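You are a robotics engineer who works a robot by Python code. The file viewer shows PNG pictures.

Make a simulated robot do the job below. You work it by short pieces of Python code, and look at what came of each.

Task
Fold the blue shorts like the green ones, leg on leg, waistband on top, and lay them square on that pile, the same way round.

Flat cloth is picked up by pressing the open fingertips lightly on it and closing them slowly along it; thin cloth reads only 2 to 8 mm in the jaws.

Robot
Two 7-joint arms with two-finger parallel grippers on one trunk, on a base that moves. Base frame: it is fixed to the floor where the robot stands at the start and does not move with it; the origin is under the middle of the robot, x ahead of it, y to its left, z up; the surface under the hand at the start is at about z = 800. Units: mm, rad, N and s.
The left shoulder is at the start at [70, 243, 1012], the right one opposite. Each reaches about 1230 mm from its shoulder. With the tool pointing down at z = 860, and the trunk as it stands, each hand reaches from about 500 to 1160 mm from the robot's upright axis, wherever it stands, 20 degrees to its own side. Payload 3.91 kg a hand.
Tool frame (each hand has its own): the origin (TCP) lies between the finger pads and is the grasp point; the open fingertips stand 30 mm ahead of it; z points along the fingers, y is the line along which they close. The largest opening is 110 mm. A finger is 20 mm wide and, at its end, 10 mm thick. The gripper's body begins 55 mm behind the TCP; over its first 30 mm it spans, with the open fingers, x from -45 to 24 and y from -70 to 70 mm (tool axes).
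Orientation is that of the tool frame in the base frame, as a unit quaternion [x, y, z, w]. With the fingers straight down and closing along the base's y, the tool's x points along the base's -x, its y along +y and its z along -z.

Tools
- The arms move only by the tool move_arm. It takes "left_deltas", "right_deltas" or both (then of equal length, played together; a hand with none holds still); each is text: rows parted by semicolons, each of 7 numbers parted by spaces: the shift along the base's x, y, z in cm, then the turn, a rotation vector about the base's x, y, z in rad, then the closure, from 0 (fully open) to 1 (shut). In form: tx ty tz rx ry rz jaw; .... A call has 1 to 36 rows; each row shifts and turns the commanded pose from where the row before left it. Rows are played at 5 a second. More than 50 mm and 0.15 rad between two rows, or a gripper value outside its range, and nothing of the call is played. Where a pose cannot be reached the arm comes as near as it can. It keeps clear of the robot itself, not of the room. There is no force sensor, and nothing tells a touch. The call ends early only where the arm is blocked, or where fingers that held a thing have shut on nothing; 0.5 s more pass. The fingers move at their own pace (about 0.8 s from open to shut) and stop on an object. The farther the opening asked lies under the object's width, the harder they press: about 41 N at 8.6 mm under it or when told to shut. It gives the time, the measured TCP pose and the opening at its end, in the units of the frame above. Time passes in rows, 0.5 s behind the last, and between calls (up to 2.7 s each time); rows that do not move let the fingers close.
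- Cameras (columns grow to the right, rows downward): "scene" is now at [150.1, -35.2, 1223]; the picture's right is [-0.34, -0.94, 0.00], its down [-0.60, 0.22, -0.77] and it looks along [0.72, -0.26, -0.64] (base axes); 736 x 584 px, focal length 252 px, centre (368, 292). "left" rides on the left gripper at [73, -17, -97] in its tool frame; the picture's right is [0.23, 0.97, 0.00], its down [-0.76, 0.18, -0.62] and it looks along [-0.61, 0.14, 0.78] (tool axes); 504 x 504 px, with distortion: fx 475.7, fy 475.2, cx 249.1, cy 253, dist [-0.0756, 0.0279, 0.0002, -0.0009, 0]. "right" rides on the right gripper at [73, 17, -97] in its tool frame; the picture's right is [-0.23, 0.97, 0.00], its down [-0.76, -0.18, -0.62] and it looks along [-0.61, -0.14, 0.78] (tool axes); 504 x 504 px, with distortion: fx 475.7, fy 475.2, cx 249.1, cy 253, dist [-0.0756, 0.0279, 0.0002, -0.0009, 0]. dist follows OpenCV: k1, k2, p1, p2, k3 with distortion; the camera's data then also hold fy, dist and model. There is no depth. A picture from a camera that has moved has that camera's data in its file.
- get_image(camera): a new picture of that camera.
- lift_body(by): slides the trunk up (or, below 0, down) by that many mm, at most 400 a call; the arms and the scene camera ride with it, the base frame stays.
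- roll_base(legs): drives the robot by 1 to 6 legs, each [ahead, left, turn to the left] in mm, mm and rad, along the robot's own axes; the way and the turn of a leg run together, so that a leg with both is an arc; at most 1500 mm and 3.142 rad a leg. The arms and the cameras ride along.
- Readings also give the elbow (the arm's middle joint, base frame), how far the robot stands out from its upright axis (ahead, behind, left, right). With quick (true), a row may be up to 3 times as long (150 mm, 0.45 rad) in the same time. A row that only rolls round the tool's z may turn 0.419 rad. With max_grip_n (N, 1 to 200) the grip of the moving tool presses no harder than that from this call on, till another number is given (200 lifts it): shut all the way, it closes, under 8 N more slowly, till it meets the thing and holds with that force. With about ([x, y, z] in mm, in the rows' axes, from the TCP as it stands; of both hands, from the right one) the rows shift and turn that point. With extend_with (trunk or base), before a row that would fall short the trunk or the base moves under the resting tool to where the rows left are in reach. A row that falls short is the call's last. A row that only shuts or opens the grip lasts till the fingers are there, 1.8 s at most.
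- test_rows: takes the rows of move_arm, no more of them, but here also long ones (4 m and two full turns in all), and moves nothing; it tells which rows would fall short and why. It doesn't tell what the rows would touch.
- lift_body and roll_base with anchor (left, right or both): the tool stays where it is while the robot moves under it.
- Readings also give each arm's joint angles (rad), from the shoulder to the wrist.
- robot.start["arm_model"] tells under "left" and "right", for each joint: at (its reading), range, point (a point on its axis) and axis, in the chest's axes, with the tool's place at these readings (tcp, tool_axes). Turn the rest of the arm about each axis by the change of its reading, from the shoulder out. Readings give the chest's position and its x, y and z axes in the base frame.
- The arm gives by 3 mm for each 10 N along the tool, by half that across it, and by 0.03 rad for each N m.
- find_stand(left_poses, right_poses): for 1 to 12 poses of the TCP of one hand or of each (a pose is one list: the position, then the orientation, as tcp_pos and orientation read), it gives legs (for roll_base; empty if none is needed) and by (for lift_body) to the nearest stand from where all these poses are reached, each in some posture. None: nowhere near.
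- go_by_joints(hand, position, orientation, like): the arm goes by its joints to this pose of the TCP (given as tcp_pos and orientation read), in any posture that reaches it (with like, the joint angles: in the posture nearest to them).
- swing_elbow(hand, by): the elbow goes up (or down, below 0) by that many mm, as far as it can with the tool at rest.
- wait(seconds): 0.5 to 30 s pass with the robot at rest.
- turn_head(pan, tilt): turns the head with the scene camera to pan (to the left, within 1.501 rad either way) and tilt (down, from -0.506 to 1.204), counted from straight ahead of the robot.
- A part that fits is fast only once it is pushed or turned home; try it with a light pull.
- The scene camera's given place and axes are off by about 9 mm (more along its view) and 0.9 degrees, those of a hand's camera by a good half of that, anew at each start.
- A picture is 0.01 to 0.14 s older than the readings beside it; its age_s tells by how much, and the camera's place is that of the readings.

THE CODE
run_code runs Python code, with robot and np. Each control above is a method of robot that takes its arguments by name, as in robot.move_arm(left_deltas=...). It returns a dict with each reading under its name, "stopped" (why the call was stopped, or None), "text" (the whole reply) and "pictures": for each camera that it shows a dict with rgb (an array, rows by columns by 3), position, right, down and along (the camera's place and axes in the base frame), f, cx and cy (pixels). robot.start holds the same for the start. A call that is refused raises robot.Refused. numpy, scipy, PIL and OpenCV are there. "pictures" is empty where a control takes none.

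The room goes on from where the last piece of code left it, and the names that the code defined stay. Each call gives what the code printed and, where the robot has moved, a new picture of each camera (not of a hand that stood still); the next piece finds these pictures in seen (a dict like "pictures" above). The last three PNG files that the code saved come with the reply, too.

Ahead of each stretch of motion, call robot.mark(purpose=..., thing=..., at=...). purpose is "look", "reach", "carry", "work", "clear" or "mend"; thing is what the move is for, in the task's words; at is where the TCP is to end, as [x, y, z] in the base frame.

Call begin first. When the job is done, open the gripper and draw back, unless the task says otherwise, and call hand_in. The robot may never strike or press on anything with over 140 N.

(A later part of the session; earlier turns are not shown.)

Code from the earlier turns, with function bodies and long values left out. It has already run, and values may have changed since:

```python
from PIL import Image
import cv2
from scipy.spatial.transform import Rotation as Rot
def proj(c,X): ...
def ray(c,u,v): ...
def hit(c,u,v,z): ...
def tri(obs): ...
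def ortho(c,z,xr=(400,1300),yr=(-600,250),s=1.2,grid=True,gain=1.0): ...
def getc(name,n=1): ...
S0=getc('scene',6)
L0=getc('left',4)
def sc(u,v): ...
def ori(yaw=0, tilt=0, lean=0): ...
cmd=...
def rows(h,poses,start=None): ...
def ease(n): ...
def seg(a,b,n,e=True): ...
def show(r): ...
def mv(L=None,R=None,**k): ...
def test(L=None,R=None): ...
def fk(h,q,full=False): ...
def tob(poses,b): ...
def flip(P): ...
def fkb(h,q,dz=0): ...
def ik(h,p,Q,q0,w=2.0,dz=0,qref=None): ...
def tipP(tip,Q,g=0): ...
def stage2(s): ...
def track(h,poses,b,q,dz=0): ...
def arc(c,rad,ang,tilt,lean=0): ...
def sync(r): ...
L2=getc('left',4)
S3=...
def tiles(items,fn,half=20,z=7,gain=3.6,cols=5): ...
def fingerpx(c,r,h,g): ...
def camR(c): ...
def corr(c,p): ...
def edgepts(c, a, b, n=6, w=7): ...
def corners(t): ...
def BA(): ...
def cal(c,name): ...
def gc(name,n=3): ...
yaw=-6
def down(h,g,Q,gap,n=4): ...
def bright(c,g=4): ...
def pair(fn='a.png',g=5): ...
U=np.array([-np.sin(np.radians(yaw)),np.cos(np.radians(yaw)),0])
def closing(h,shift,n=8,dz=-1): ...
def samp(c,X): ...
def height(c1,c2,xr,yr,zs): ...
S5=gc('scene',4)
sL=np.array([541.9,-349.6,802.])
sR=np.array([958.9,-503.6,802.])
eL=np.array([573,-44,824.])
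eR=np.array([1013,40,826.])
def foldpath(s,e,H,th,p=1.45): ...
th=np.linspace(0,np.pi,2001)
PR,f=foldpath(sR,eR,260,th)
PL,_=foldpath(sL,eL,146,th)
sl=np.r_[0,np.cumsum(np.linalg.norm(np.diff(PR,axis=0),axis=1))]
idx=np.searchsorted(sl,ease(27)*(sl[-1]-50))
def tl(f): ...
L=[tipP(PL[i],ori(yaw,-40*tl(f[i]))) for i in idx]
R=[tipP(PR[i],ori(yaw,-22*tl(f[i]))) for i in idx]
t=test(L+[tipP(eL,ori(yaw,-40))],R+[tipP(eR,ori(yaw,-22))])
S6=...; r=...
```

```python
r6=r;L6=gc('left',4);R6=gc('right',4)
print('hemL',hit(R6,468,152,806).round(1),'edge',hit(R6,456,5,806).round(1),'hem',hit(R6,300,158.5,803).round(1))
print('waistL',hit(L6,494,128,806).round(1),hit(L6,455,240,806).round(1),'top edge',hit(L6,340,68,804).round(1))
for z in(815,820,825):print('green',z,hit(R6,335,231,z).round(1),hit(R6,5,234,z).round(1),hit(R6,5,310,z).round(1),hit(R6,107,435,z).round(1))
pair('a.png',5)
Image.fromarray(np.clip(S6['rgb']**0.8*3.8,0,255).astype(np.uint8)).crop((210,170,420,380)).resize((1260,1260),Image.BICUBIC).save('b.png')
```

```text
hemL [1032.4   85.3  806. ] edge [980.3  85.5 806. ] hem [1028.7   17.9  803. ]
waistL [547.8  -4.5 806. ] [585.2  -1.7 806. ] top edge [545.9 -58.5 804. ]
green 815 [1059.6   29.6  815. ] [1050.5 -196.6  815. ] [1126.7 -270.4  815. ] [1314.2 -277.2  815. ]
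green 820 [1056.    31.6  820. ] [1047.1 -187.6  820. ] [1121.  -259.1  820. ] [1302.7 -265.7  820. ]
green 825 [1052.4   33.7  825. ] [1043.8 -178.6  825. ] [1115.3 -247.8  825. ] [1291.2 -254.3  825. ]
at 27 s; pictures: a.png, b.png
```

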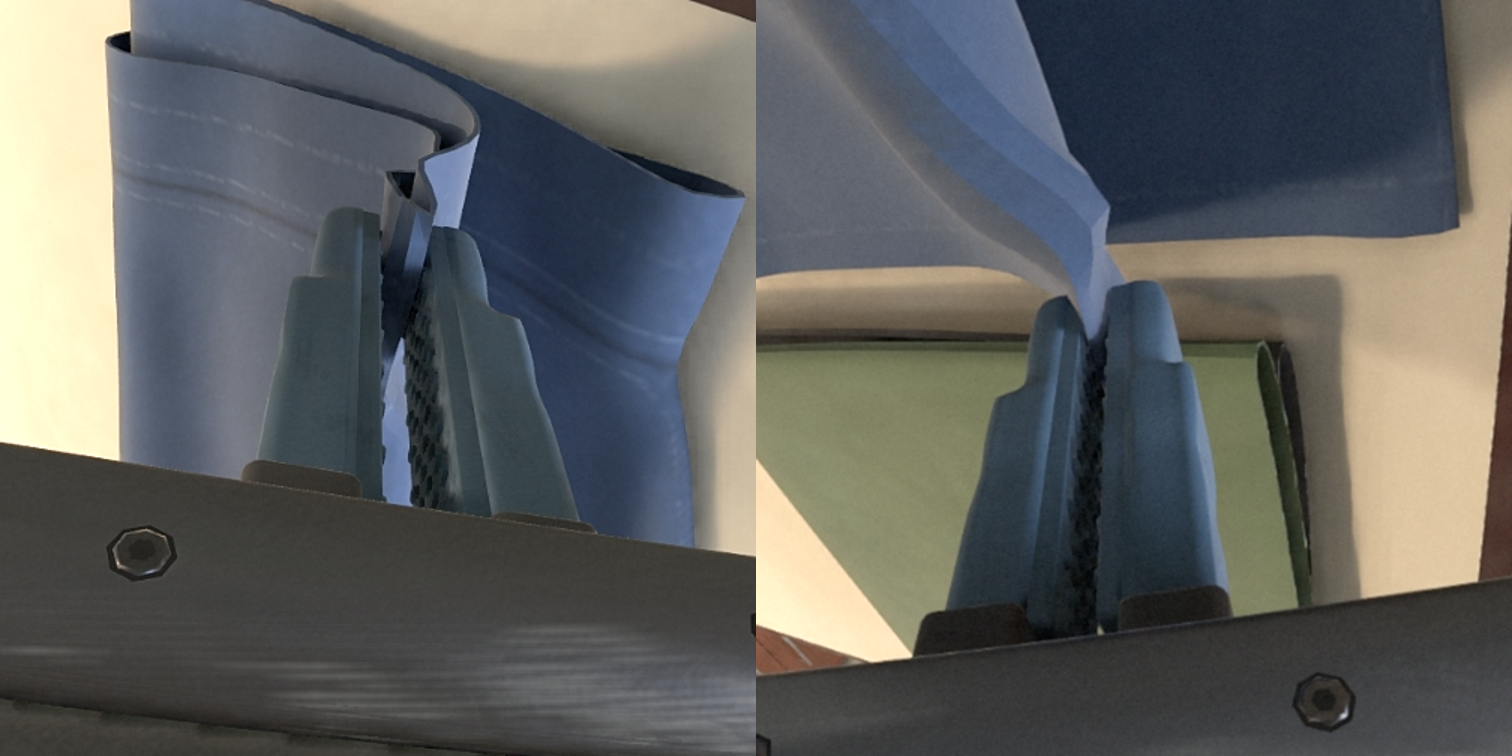

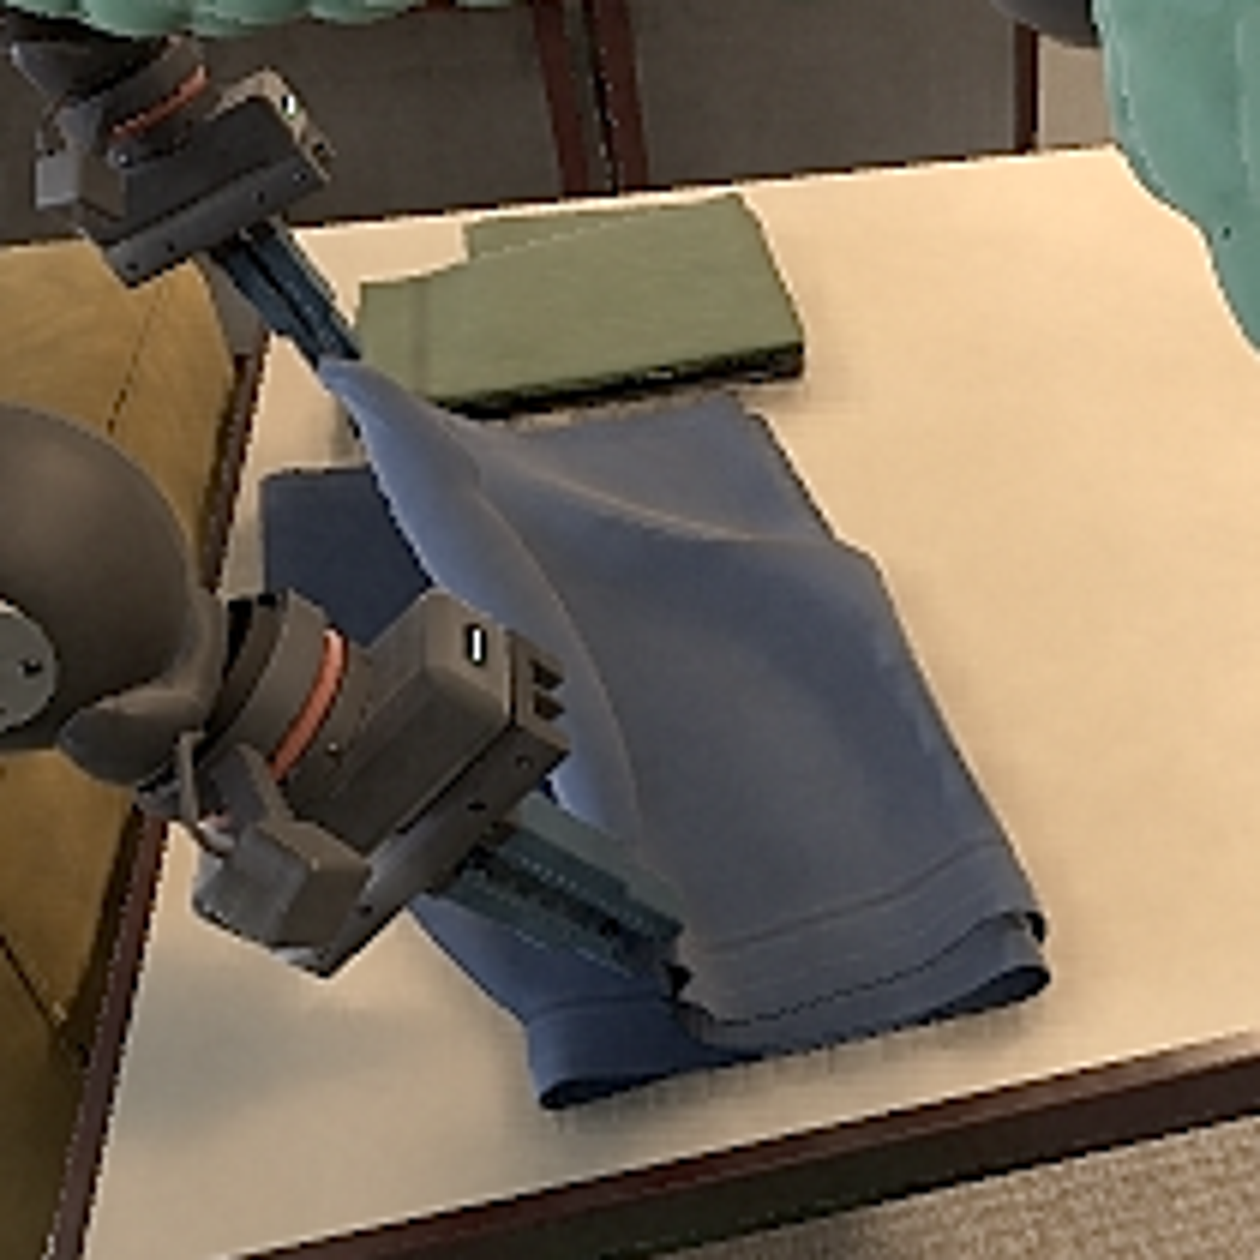

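```python
eL=np.array([567,-45,822.]);eR=np.array([1005,43,822.]);QL=ori(yaw,-40);QR=ori(yaw,-22)
L=seg(cmd['left'],tipP(eL,QL),4);R=seg(cmd['right'],tipP(eR,QR),4)
robot.mark(purpose="work",thing="fold the blue shorts leg on leg",at=R[-1][0].round().tolist())
r=mv(L,R);pair('a.png',5)
```

```text
stopped None
left [569.0, -24.9, 844.8] cmd [569.  -25.8 845. ] gap 7.6 rot err [-0.001 -0.004  0.006] elbow [554.0, 593.0, 1036.0] [1.641, 0.773, -1.681, 2.386, 1.599, -0.798, 1.491]
right [1006.0, 53.8, 850.5] cmd [1006.2   54.2  849.8] gap 3.6 rot err [ 0.001 -0.001 -0.003] elbow [670.0, -242.0, 1127.0] [1.813, 0.059, -1.981, 1.054, 1.775, -1.679, 1.019]
at 29 s; pictures: scene, right, left, a.png
```

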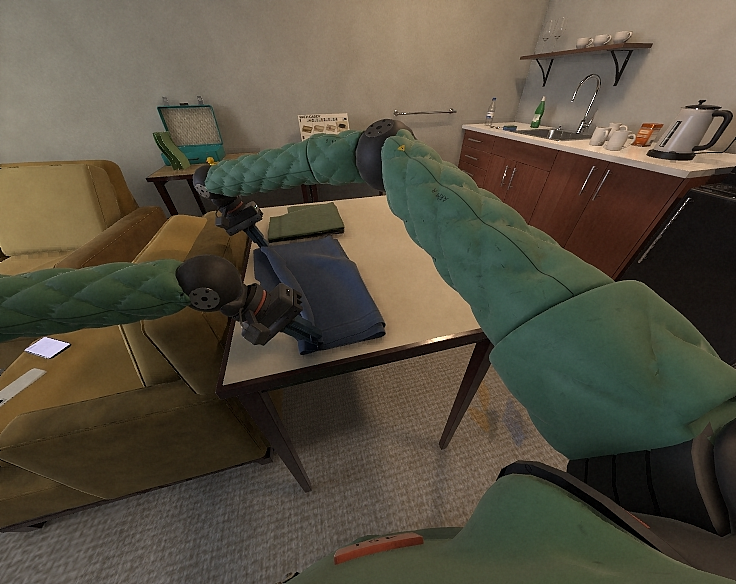

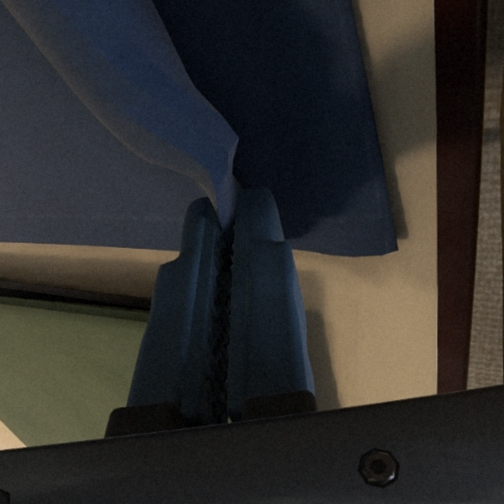

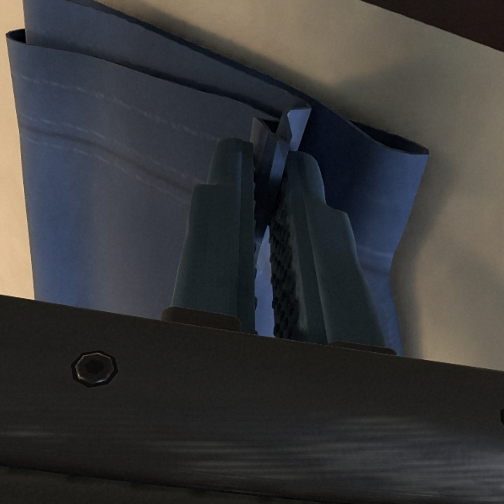

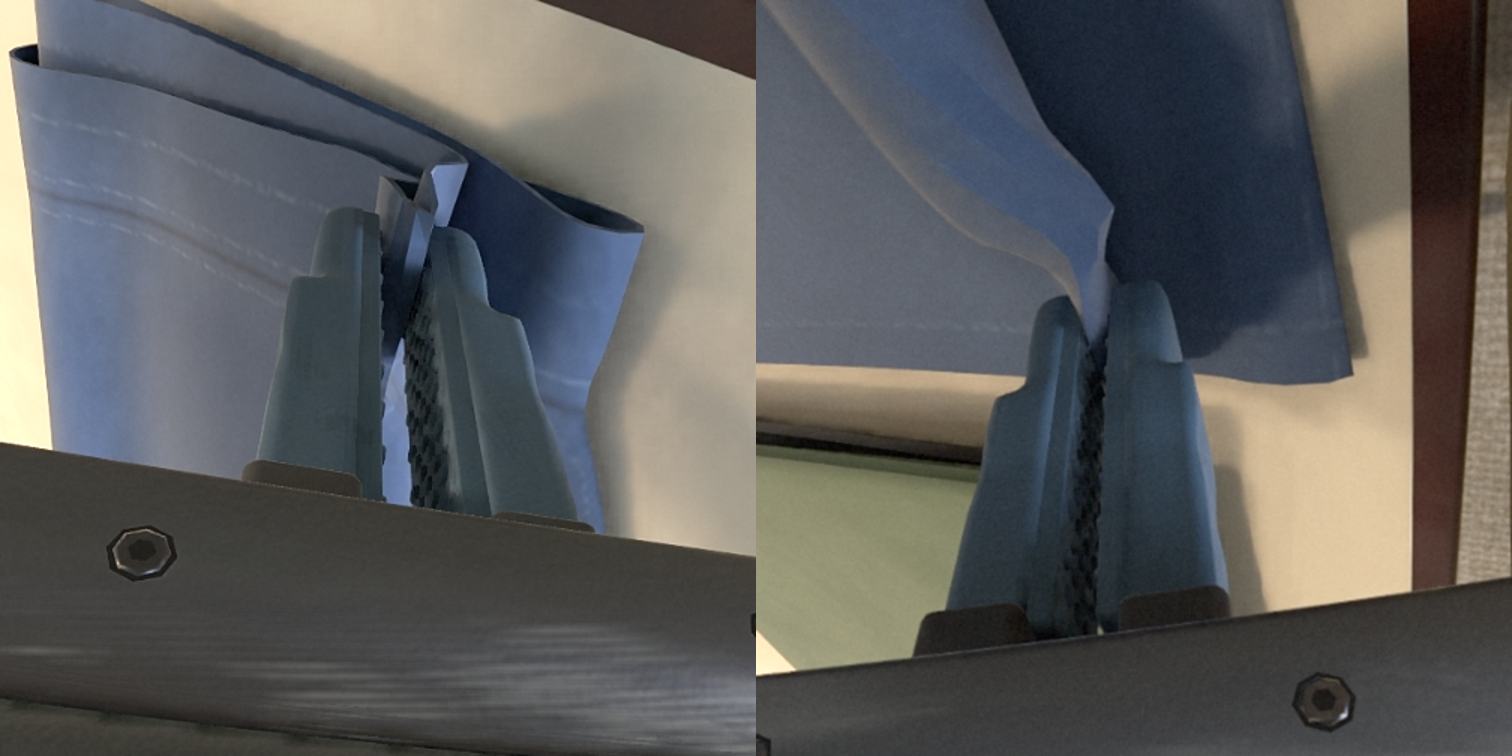

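```python
Z=np.array([0,0,1.])
def rel(e,Q,up,Qend):
    o=[tipP(e+U*u+Z*z*up,Q,g) for u,z,g in[(0,1.5,16),(0,4,28),(1,7,40),(3,7,40),(10,7,40),(20,8,40),(32,10,40),(44,15,40)]]
    return o+seg(o[-1],tipP(e+U*50+Z*120,Qend,60),5)
L=rel(eL,QL,1.4,ori(yaw,-20));R=rel(eR,QR,1,ori(yaw,-10))
t=test(L,R)
if 'every row' in t['text']:
    robot.mark(purpose="clear",thing="blue shorts, folded leg on leg",at=R[-1][0].round().tolist())
    r=mv(L,R);pair('b.png',5);S7=gc('scene',4);ortho(S7,812,xr=(480,1150),yr=(-450,180),s=1.6,gain=1.5).save('a.png')
```

```text
every row is in reach
stopped None
left [572.5, 15.3, 969.5] cmd [573.3  14.9 970.2] gap 60.4 rot err [-0.004 -0.006  0.002] elbow [541.0, 578.0, 1160.0] [1.929, 0.737, -1.609, 2.337, 1.918, -1.187, 1.482]
right [1010.7, 97.2, 972.2] cmd [1010.8   97.9  971.5] gap 60.4 rot err [-0.002  0.003 -0.002] elbow [658.0, -235.0, 1173.0] [1.89, 0.051, -1.854, 0.986, 1.881, -1.676, 0.983]
at 33 s; pictures: scene, right, left, b.png, a.png
```

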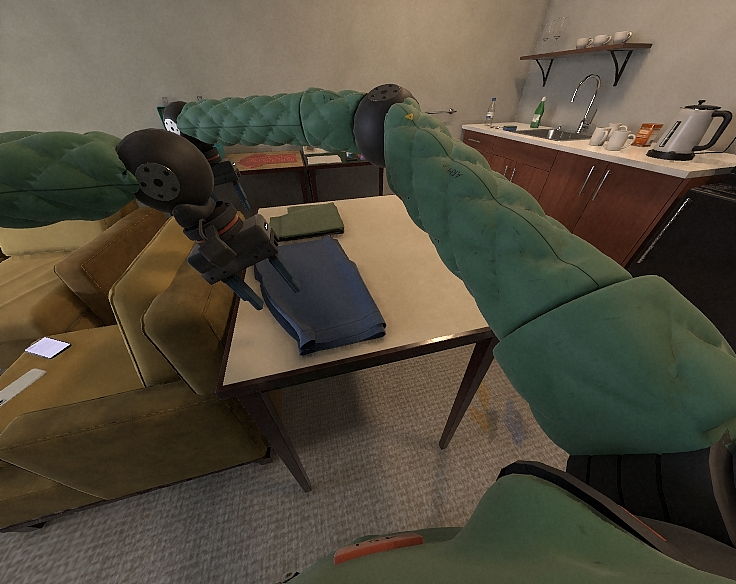

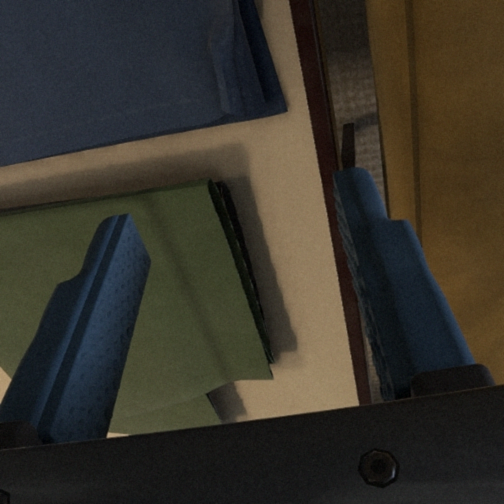

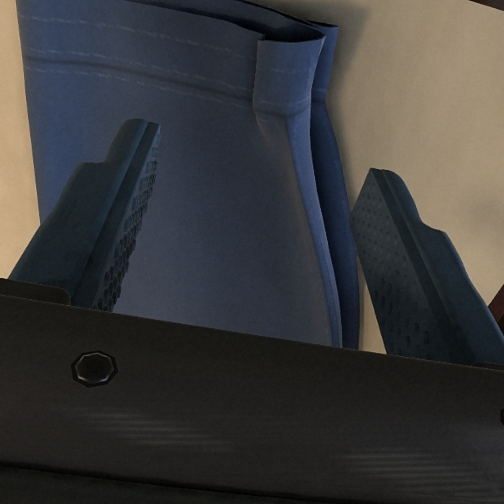

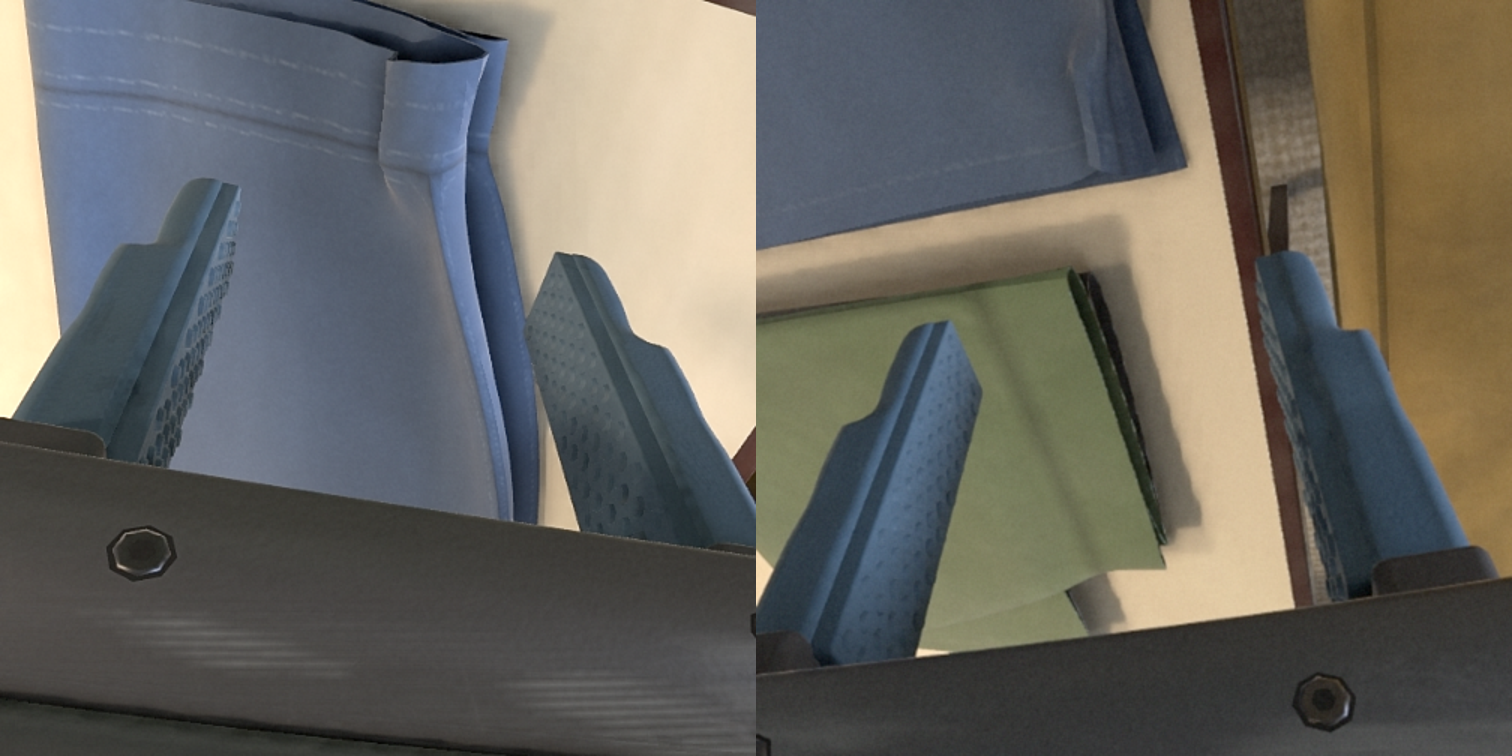

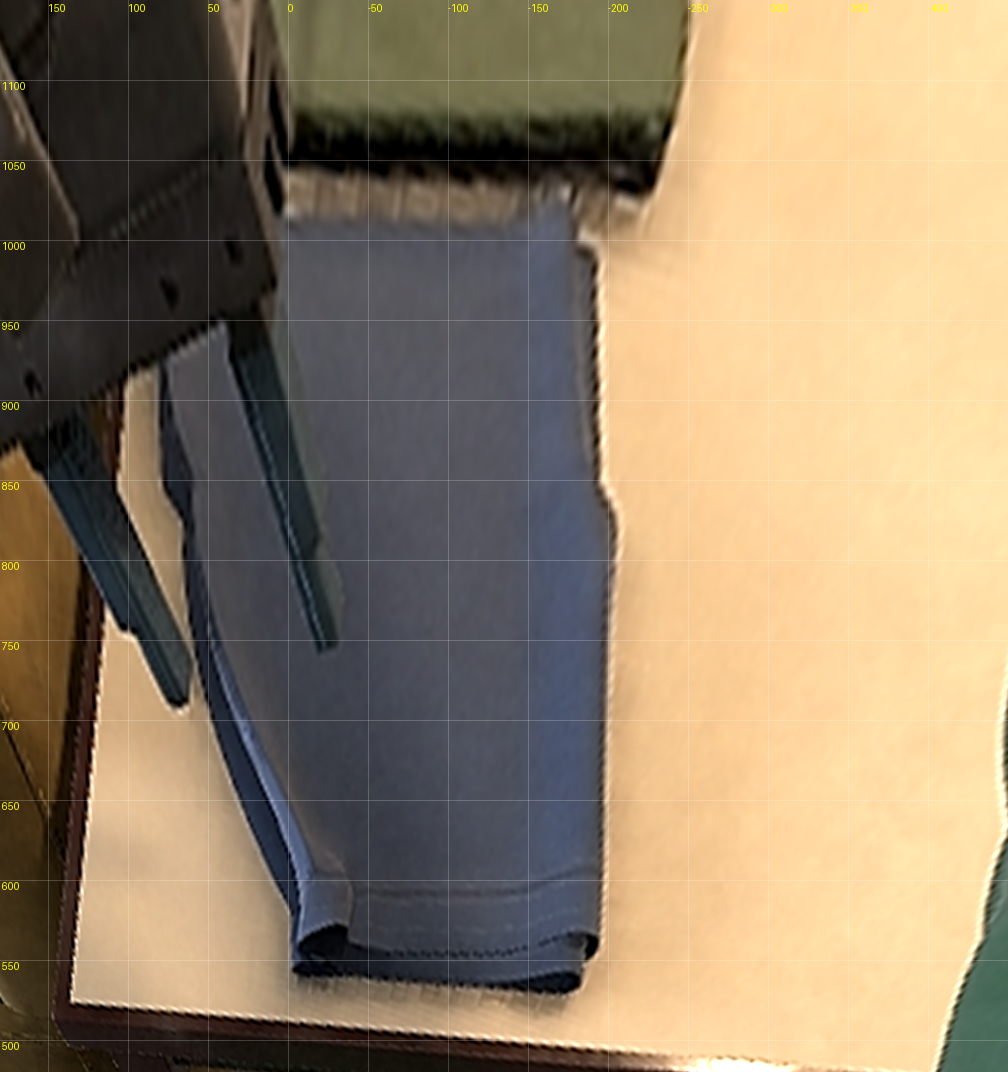

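```python
r7=r;L7=gc('left',4);R7=gc('right',6)
print('green near-left',tri([(R7,210,181),(R6,335,230),(cal(L2,'left'),148,176),(cal(L0,'left'),140,236.5)]))
print('green far-left waist',tri([(R7,272,379),(cal(S3,'scene'),270.3,217.5),(cal(S0,'scene'),269,211.3)]))
print('waist top centre fold',hit(L7,17,0,820))
ortho(R7,822,xr=(900,1420),yr=(-320,150),s=2,gain=1.9).save('a.png')
ortho(S7,822,xr=(900,1420),yr=(-320,150),s=2,gain=1.5).save('b.png')
ortho(L7,818,xr=(500,900),yr=(-260,150),s=2,gain=1.7).save('c.png')
```

```text
green near-left (array([1059.76178301,   30.84453516,  819.9581797 ]), [array([-0.9,  4.8]), array([0.1, 8. ]), array([ 1. , -2.4]), array([ 1.3, -3.6])])
green far-left waist (array([1253.10933973,   10.13593513,  818.51846028]), [array([-0.8,  1.1]), array([-1. ,  0.1]), array([0.8, 0.2])])
waist top centre fold [ 565.41451905 -191.00149411  820.        ]
at 33 s; pictures: a.png, b.png, c.png
```

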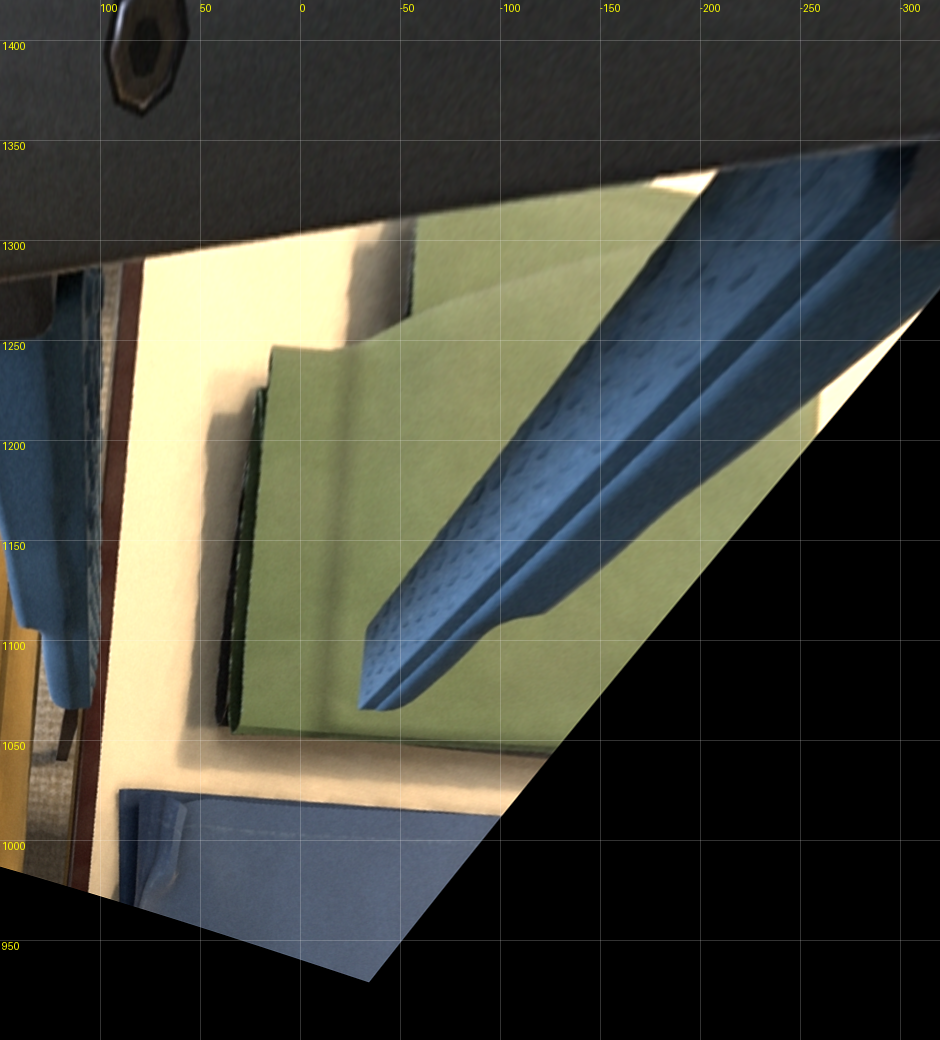

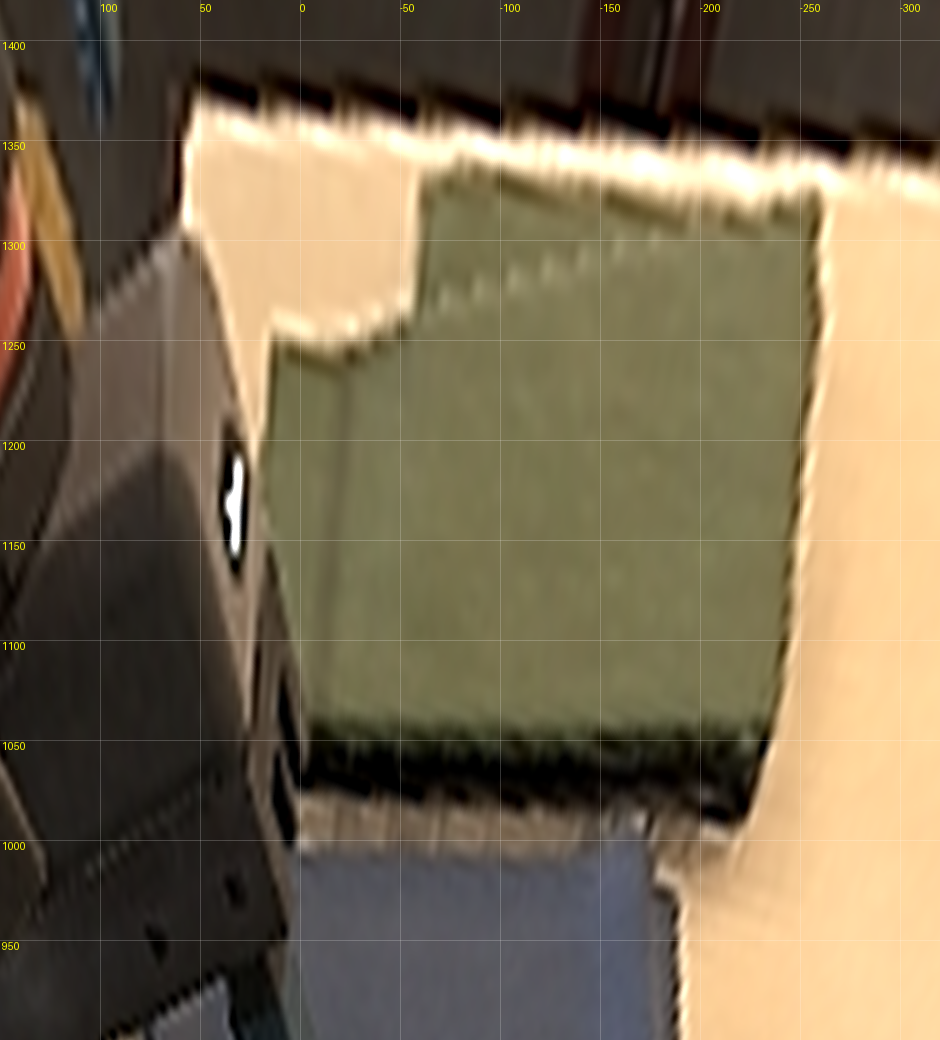

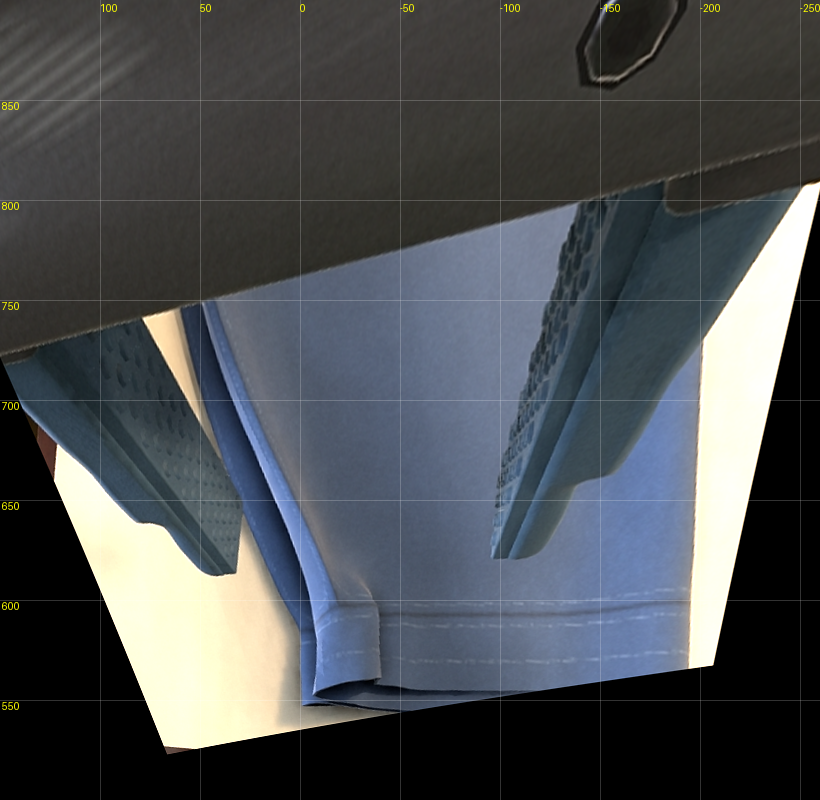

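```python
yw2=-4.7
def pairpose(c,yw,t,half=96.5,g=0):
    u=np.array([np.cos(np.radians(yw)),np.sin(np.radians(yw)),0]);Q=ori(yw,t)
    return tipP(np.array(c,float)+half*u,Q,g),tipP(np.array(c,float)-half*u,Q,g)
plan=[((817,-70,920),85.4,0),((817,-70,803),85.4,0),((830,-68,1095),85.4,0),((1000,-20,1105),40,10),((1182,30,1095),yw2,25),((1181,22,1060),yw2,28),((1180,-100,950),yw2,42),((1179,-224,845),yw2,55),((1175,-285,880),yw2,50)]
PLn=[pairpose(*p)[0] for p in plan];PRn=[pairpose(*p)[1] for p in plan]
cur=np.array(r7['robot x, y, heading'])
def tocur(poses,b,dz=0):
    o=tob(poses,b);Rb=Rot.from_euler('z',cur[2]);return [[Rb.apply(p)+[cur[0],cur[1],-dz],Rb*Q,g] for p,Q,g in o]
for b in[(230,-100,0),(230,-180,0),(230,-100,-0.15),(230,-180,-0.15),(230,-250,-0.1),(230,-150,-0.25),(230,-220,-0.25),(200,-200,-0.2)]:
  for dz in(0,80):
    t=robot.test_rows(left_deltas=rows('left',tocur(PLn,b,dz)),right_deltas=rows('right',tocur(PRn,b,dz)))
    print(b,dz,[x[:125] for x in t['text'].split('\n')])
```

```text
(230, -100, 0) 0 ['left hand would fall short: row 7, 8, 9 (row 7: the arm is stretched; short by 8.0 mm and 0.017 rad; no clear posture reaches']
(230, -100, 0) 80 ['left hand would fall short: row 5, 6, 8, 9 (row 5: the arm would meet the other arm; short by 18.0 mm and 0.07 rad; no clear ', 'right hand would fall short: row 5 (row 5: the arm would meet the other arm; short by 8.0 mm and 0.035 rad; another posture o']
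(230, -180, 0) 0 ['left hand would fall short: row 5, 8, 9 (row 5: the arm would meet the other arm; short by 24.0 mm and 0.105 rad; no clear po', 'right hand would fall short: row 5 (row 5: the arm would meet the other arm; short by 43.0 mm and 0.192 rad; another posture ']
(230, -180, 0) 80 ['left hand would fall short: row 5, 8, 9 (row 5: the arm would meet the other arm; short by 13.0 mm and 0.052 rad; no clear po', 'right hand would fall short: row 5 (row 5: the arm would meet the other arm; short by 12.0 mm and 0.052 rad; another posture ']
(230, -100, -0.15) 0 ['left hand would fall short: row 5, 8, 9 (row 5: the arm would meet the other arm; short by 13.0 mm and 0.052 rad; no clear po', 'right hand would fall short: row 5 (row 5: the arm would meet the other arm; short by 12.0 mm and 0.052 rad; another posture ']
(230, -100, -0.15) 80 ['left hand would fall short: row 8, 9 (row 8: the arm is stretched; short by 69.0 mm and 0.087 rad; no clear posture reaches t']
(230, -180, -0.15) 0 ['left hand would fall short: row 5, 6, 7, 9 (row 5: the arm would meet the other arm; short by 11.0 mm and 0.052 rad; no clear', 'right hand would fall short: row 5 (row 5: the arm would meet the other arm; short by 23.0 mm and 0.105 rad; another posture ']
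(230, -180, -0.15) 80 ['left hand would fall short: row 9 (row 9: the arm is stretched; short by 44.0 mm and 0.07 rad; no clear posture reaches the l']
(230, -250, -0.1) 0 ['every row is in reach']
(230, -250, -0.1) 80 ['left hand would fall short: row 5, 6 (row 5: the arm would meet the other arm; short by 10.0 mm and 0.035 rad; another postur', 'right hand would fall short: row 5, 6 (row 5: the arm would meet the other arm; short by 19.0 mm and 0.087 rad; another postu']
(230, -150, -0.25) 0 ['right hand would fall short: row 5, 9 (row 5: the arm would meet the other arm; short by 12.0 mm and 0.052 rad; another postu']
(230, -150, -0.25) 80 ['every row is in reach']
(230, -220, -0.25) 0 ['left hand would fall short: row 5, 6 (row 5: the arm would meet the other arm; short by 11.0 mm and 0.052 rad; the last pose ', 'right hand would fall short: row 5 (row 5: the arm would meet the other arm; short by 23.0 mm and 0.105 rad; another posture ']
(230, -220, -0.25) 80 ['every row is in reach']
(200, -200, -0.2) 0 ['left hand would fall short: row 9 (row 9: the arm is stretched; short by 47.0 mm and 0.052 rad; no clear posture reaches the ']
(200, -200, -0.2) 80 ['left hand would fall short: row 5, 6, 8, 9 (row 5: the arm would meet the other arm; short by 20.0 mm and 0.087 rad; no clear', 'right hand would fall short: row 5, 6, 9 (row 5: the arm would meet the other arm; short by 11.0 mm and 0.052 rad; another po']
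at 33 s; pictures: scene
```

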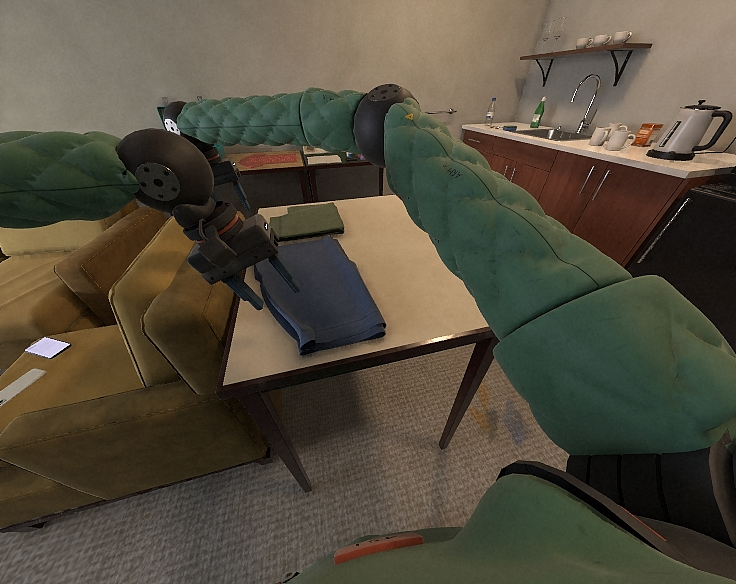

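```python
import time
def pp(c,yw,tl_,tr_,half=100,g=0):
    u=np.array([np.cos(np.radians(yw)),np.sin(np.radians(yw)),0])
    return tipP(np.array(c,float)+half*u,ori(yw,tl_),g),tipP(np.array(c,float)-half*u,ori(yw,tr_),g)
plan=[((817,-70,920),85.4,0,0),((817,-70,803),85.4,0,0),((830,-68,1095),85.4,0,0),((920,-40,1105),62,2,8),((1020,-10,1105),40,6,18),((1110,15,1105),15,12,30),((1182,30,1095),yw2,15,35),((1181,22,1060),yw2,18,38),((1180,-40,1005),yw2,26,44),((1180,-100,950),yw2,35,50),((1179,-224,845),yw2,48,58),((1175,-275,880),yw2,40,52)]
PLn=[pp(*p)[0] for p in plan];PRn=[pp(*p)[1] for p in plan]
t0=time.time()
for dz in(0,70):
  for hd in(-0.1,-0.2,-0.3,-0.4):
    o=[]
    for y in(-100,-150,-200,-250,-300):
        b=(230,y,hd)
        t=robot.test_rows(left_deltas=rows('left',tocur(PLn,b,dz)),right_deltas=rows('right',tocur(PRn,b,dz)))
        o.append('OK' if 'every row' in t['text'] else '|'.join(x[0]+x.split('(')[1].split(';')[0].replace('the arm ','').replace('row ','')[:16] for x in t['text'].split('\n')))
    print(dz,hd,o)
print(time.time()-t0)
```

```text
0 -0.1 ['l11: is stretched', 'l11: is stretched|r12: would meet t', 'OK', 'OK', 'OK']
0 -0.2 ['l11: is stretched', 'OK', 'OK', 'OK', 'OK']
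0 -0.3 ['OK', 'OK', 'OK', 'OK', 'r7: would meet th']
0 -0.4 ['OK', 'OK', 'OK', 'l11: joint 1, 2 a|r7: would meet th', 'l11: joint 1, 2 a|r6: would meet th']
70 -0.1 ['l11: is stretched', 'l11: is stretched', 'OK', 'OK', 'OK']
70 -0.2 ['l11: is stretched', 'OK', 'OK', 'OK', 'OK']
70 -0.3 ['OK', 'OK', 'OK', 'OK', 'r7: would meet th']
70 -0.4 ['OK', 'OK', 'OK', 'r7: would meet th', 'l11: joint 1, 2 a|r6: would meet th']
22.172473669052124
at 33 s; pictures: scene
```

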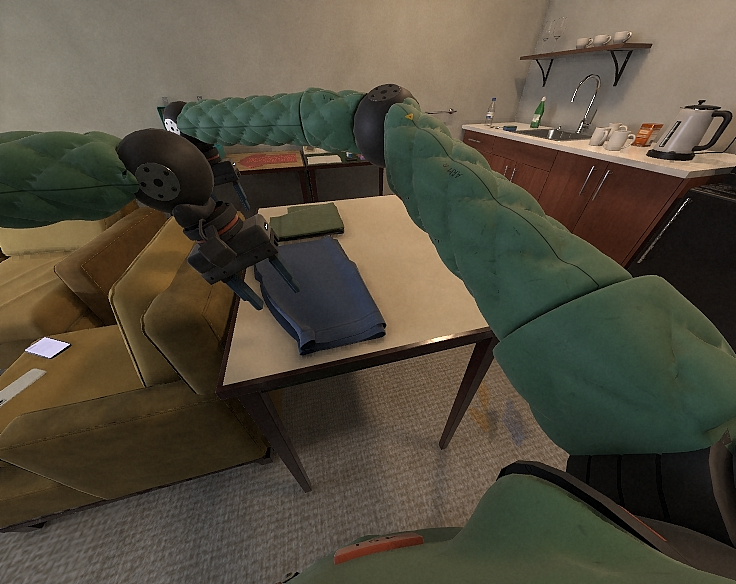

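```python
robot.mark(purpose="reach",thing="blue shorts, at the line of the cross fold",at=[810,-168,834])
r=robot.roll_base(legs=[[180,-183,-0.252]]);print(r['text']);sync(r);r8=r
cur=np.array(r['robot x, y, heading'])
S8=gc('scene',5);L8=gc('left',3);R8=gc('right',5)
ortho(S8,812,xr=(480,1450),yr=(-450,180),s=1.3,gain=1.5).save('a.png')
```

```text
clock: 35.5
left_tcp_pos: [712.5, -315.4, 969.0]
left_orientation: [0.175, 0.969, -0.172, -0.029]
left_finger_gap: 60.4
left_joint angles: [1.929, 0.737, -1.609, 2.335, 1.918, -1.187, 1.48]
left_elbow: [823.0, 237.0, 1159.0]
right_tcp_pos: [1157.6, -346.4, 971.1]
right_orientation: [0.179, 0.98, -0.086, -0.018]
right_finger_gap: 60.4
right_joint angles: [1.89, 0.051, -1.854, 0.983, 1.881, -1.676, 0.983]
right_elbow: [732.0, -579.0, 1172.0]
trunk travel left (down, up): [-457.0, 483.0]
robot x, y, heading: [222.5, -202.6, -0.256]
stands out: [1000.0, 270.0, 660.0, 330.0]
chest position: [233.7, -204.2, 1011.2]
chest axes: [[0.9673, -0.2536, -0.0108], [0.2536, 0.9673, -0.002], [0.011, -0.0008, 0.9999]]
head pan, tilt: [-0.349, 0.684]
at 35 s; pictures: scene, right, left, a.png
```

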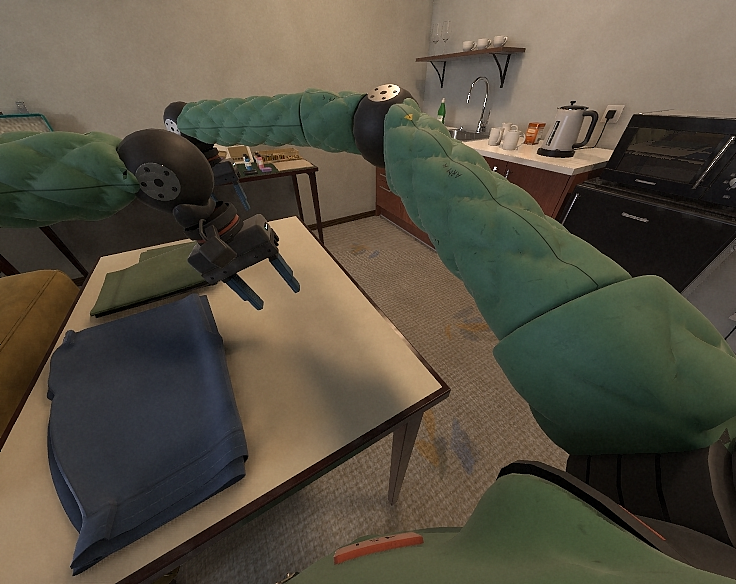

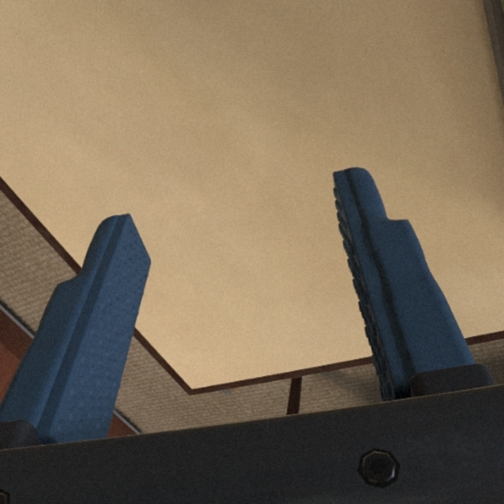

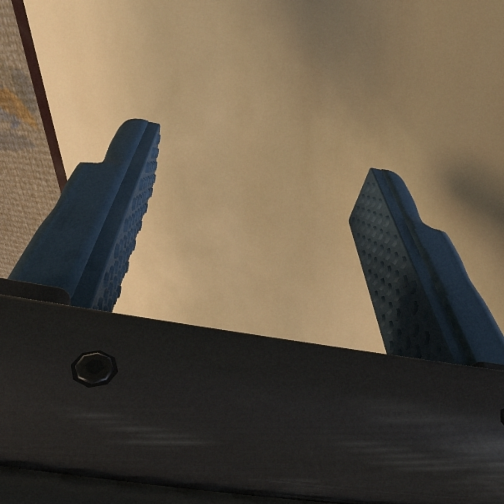

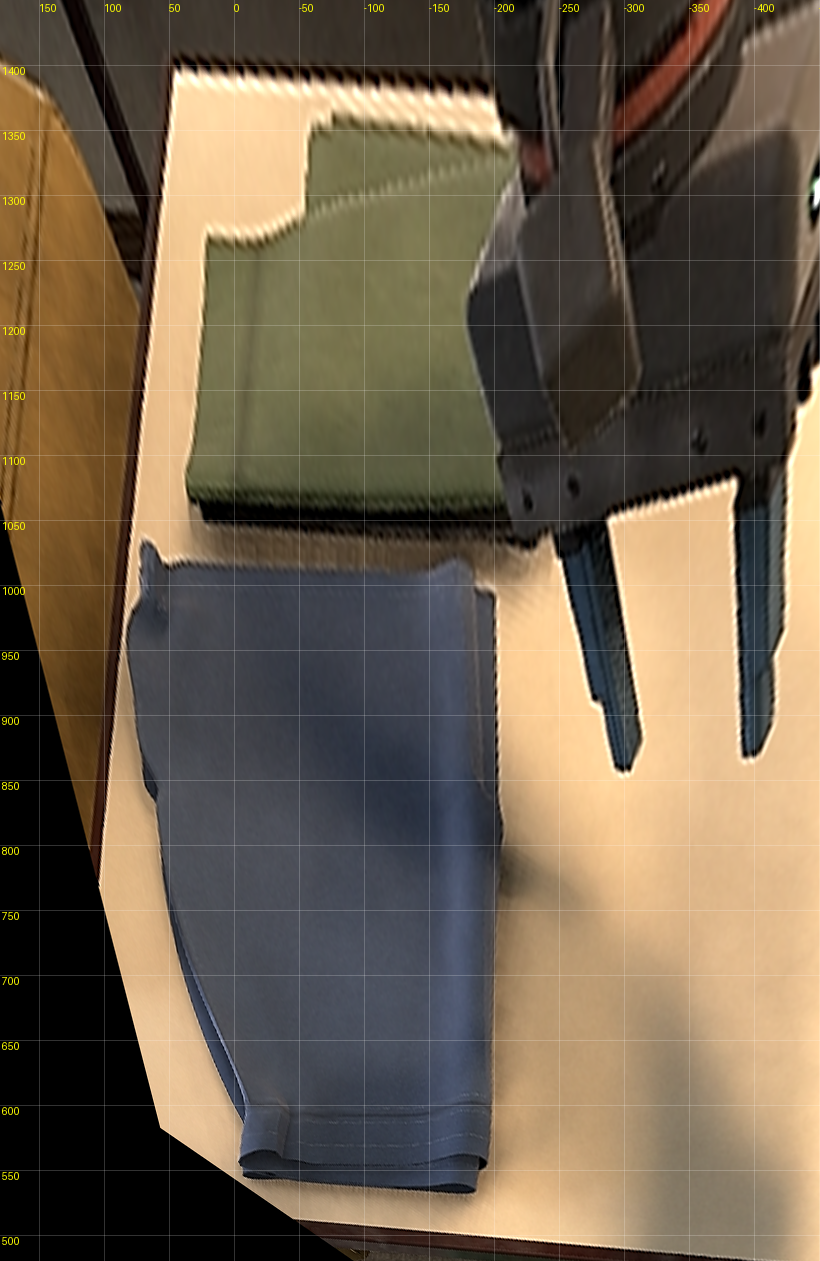

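```python
ywg=85.4;Qg=ori(ywg)
g2L=np.array([825.5,29,834.]);g2R=np.array([809.5,-169,834.])
n=17
def arcto(h,p,Q,g,n,bump=15):
    o=seg(cmd[h],[np.array(p,float),Q,g],n);ts=ease(n)
    for q,t in zip(o,ts): q[0]=q[0]+[0,0,bump*np.sin(np.pi*t)+ (cmd[h][0][2]-p[2])*(t-t*t)]
    return o
L=arcto('left',g2L+[0,0,70],Qg,62,n,0);R=arcto('right',g2R+[0,0,70],Qg,62,n,0)
print(max(np.linalg.norm((L[i+1][1]*L[i][1].inv()).as_rotvec()) for i in range(n-1)))
t=test(L,R)
if 'every row' in t['text']:
    robot.mark(purpose="reach",thing="blue shorts, at the line of the cross fold",at=g2R.tolist())
    r=mv(L,R);r9=r;S9=gc('scene',4);L9=gc('left',4);R9=gc('right',5)
    a=ortho(L9,812,xr=(680,960),yr=(-60,140),s=3,gain=1.6);b=ortho(R9,815,xr=(680,960),yr=(-260,40),s=3,gain=2)
    o=Image.new('RGB',(1510,840));o.paste(a,(0,0));o.paste(b,(610,0));o.save('a.png')
```

```text
0.13747193539480773
every row is in reach
stopped None
left [824.7, 28.8, 904.6] cmd [825.5  29.  904. ] gap 60.4 rot err [-0.    -0.    -0.006] elbow [614.0, 484.0, 1073.0] [2.084, 1.36, -1.913, 2.347, 1.749, -1.613, 2.714]
right [808.5, -168.3, 904.4] cmd [ 809.5 -169.   904. ] gap 60.4 rot err [-0.001  0.001 -0.   ] elbow [713.0, -661.0, 1143.0] [1.822, 0.209, -1.635, 1.955, 1.789, -1.47, -0.021]
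at 40 s; pictures: scene, right, left, a.png
```

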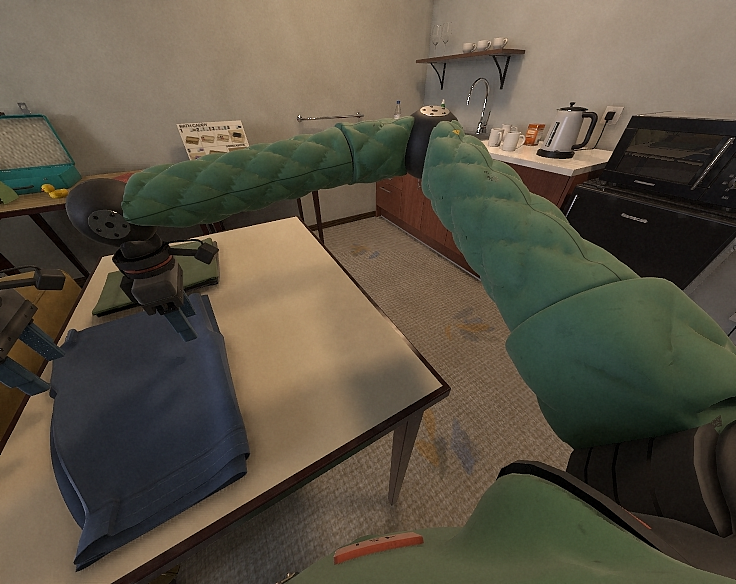

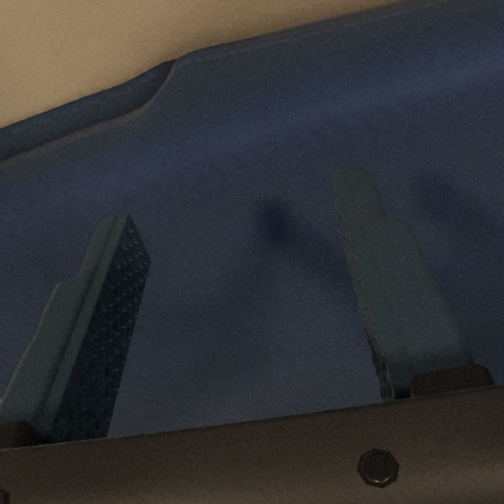

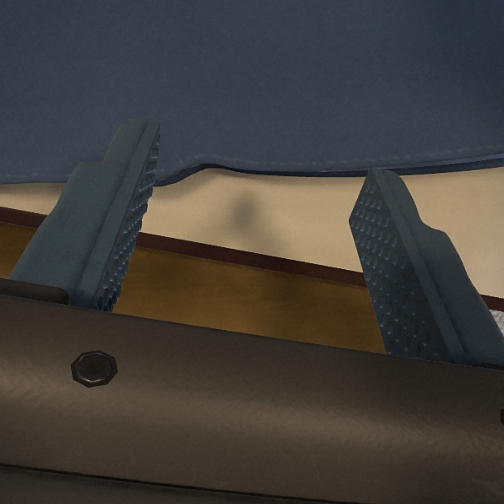

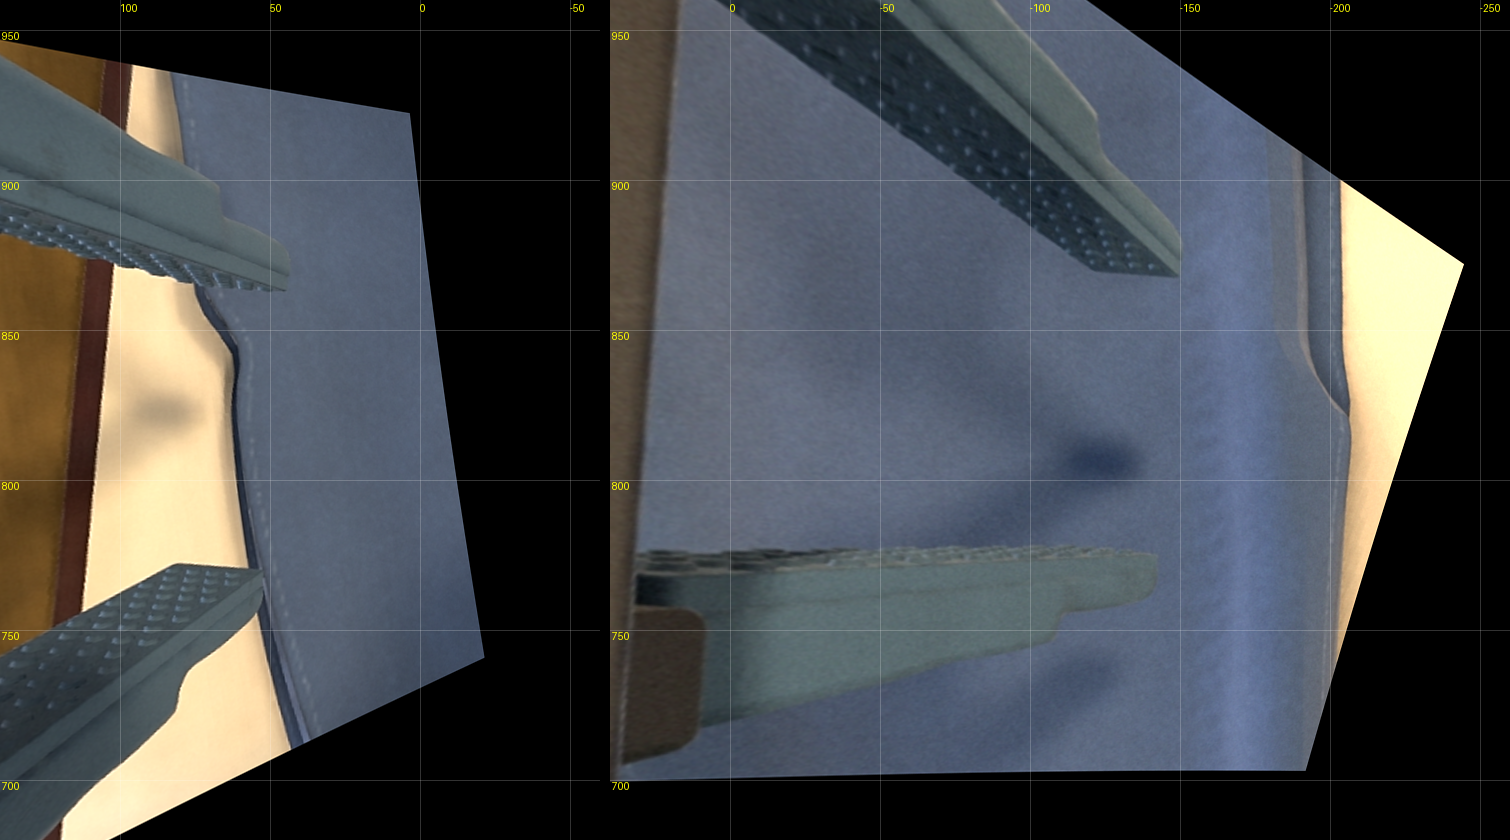

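```python
g2L=np.array([826,29,831.]);g2R=np.array([810,-169.5,831.])
robot.mark(purpose="reach",thing="blue shorts, at the line of the cross fold",at=g2R.tolist())
r=mv(down('left',g2L,Qg,62,2),down('right',g2R,Qg,62,2));pair()
```

```text
stopped None
left [824.8, 28.7, 834.2] cmd [826.  29. 831.] gap 60.4 rot err [ 0.001  0.001 -0.006] elbow [617.0, 485.0, 1056.0] [1.977, 1.367, -1.97, 2.361, 1.621, -1.515, 2.719]
right [808.1, -168.5, 833.9] cmd [ 810.  -169.5  831. ] gap 60.4 rot err [-0.001  0.001 -0.   ] elbow [723.0, -659.0, 1106.0] [1.754, 0.201, -1.71, 1.967, 1.693, -1.407, -0.002]
at 41 s; pictures: scene, right, left, a.png
```

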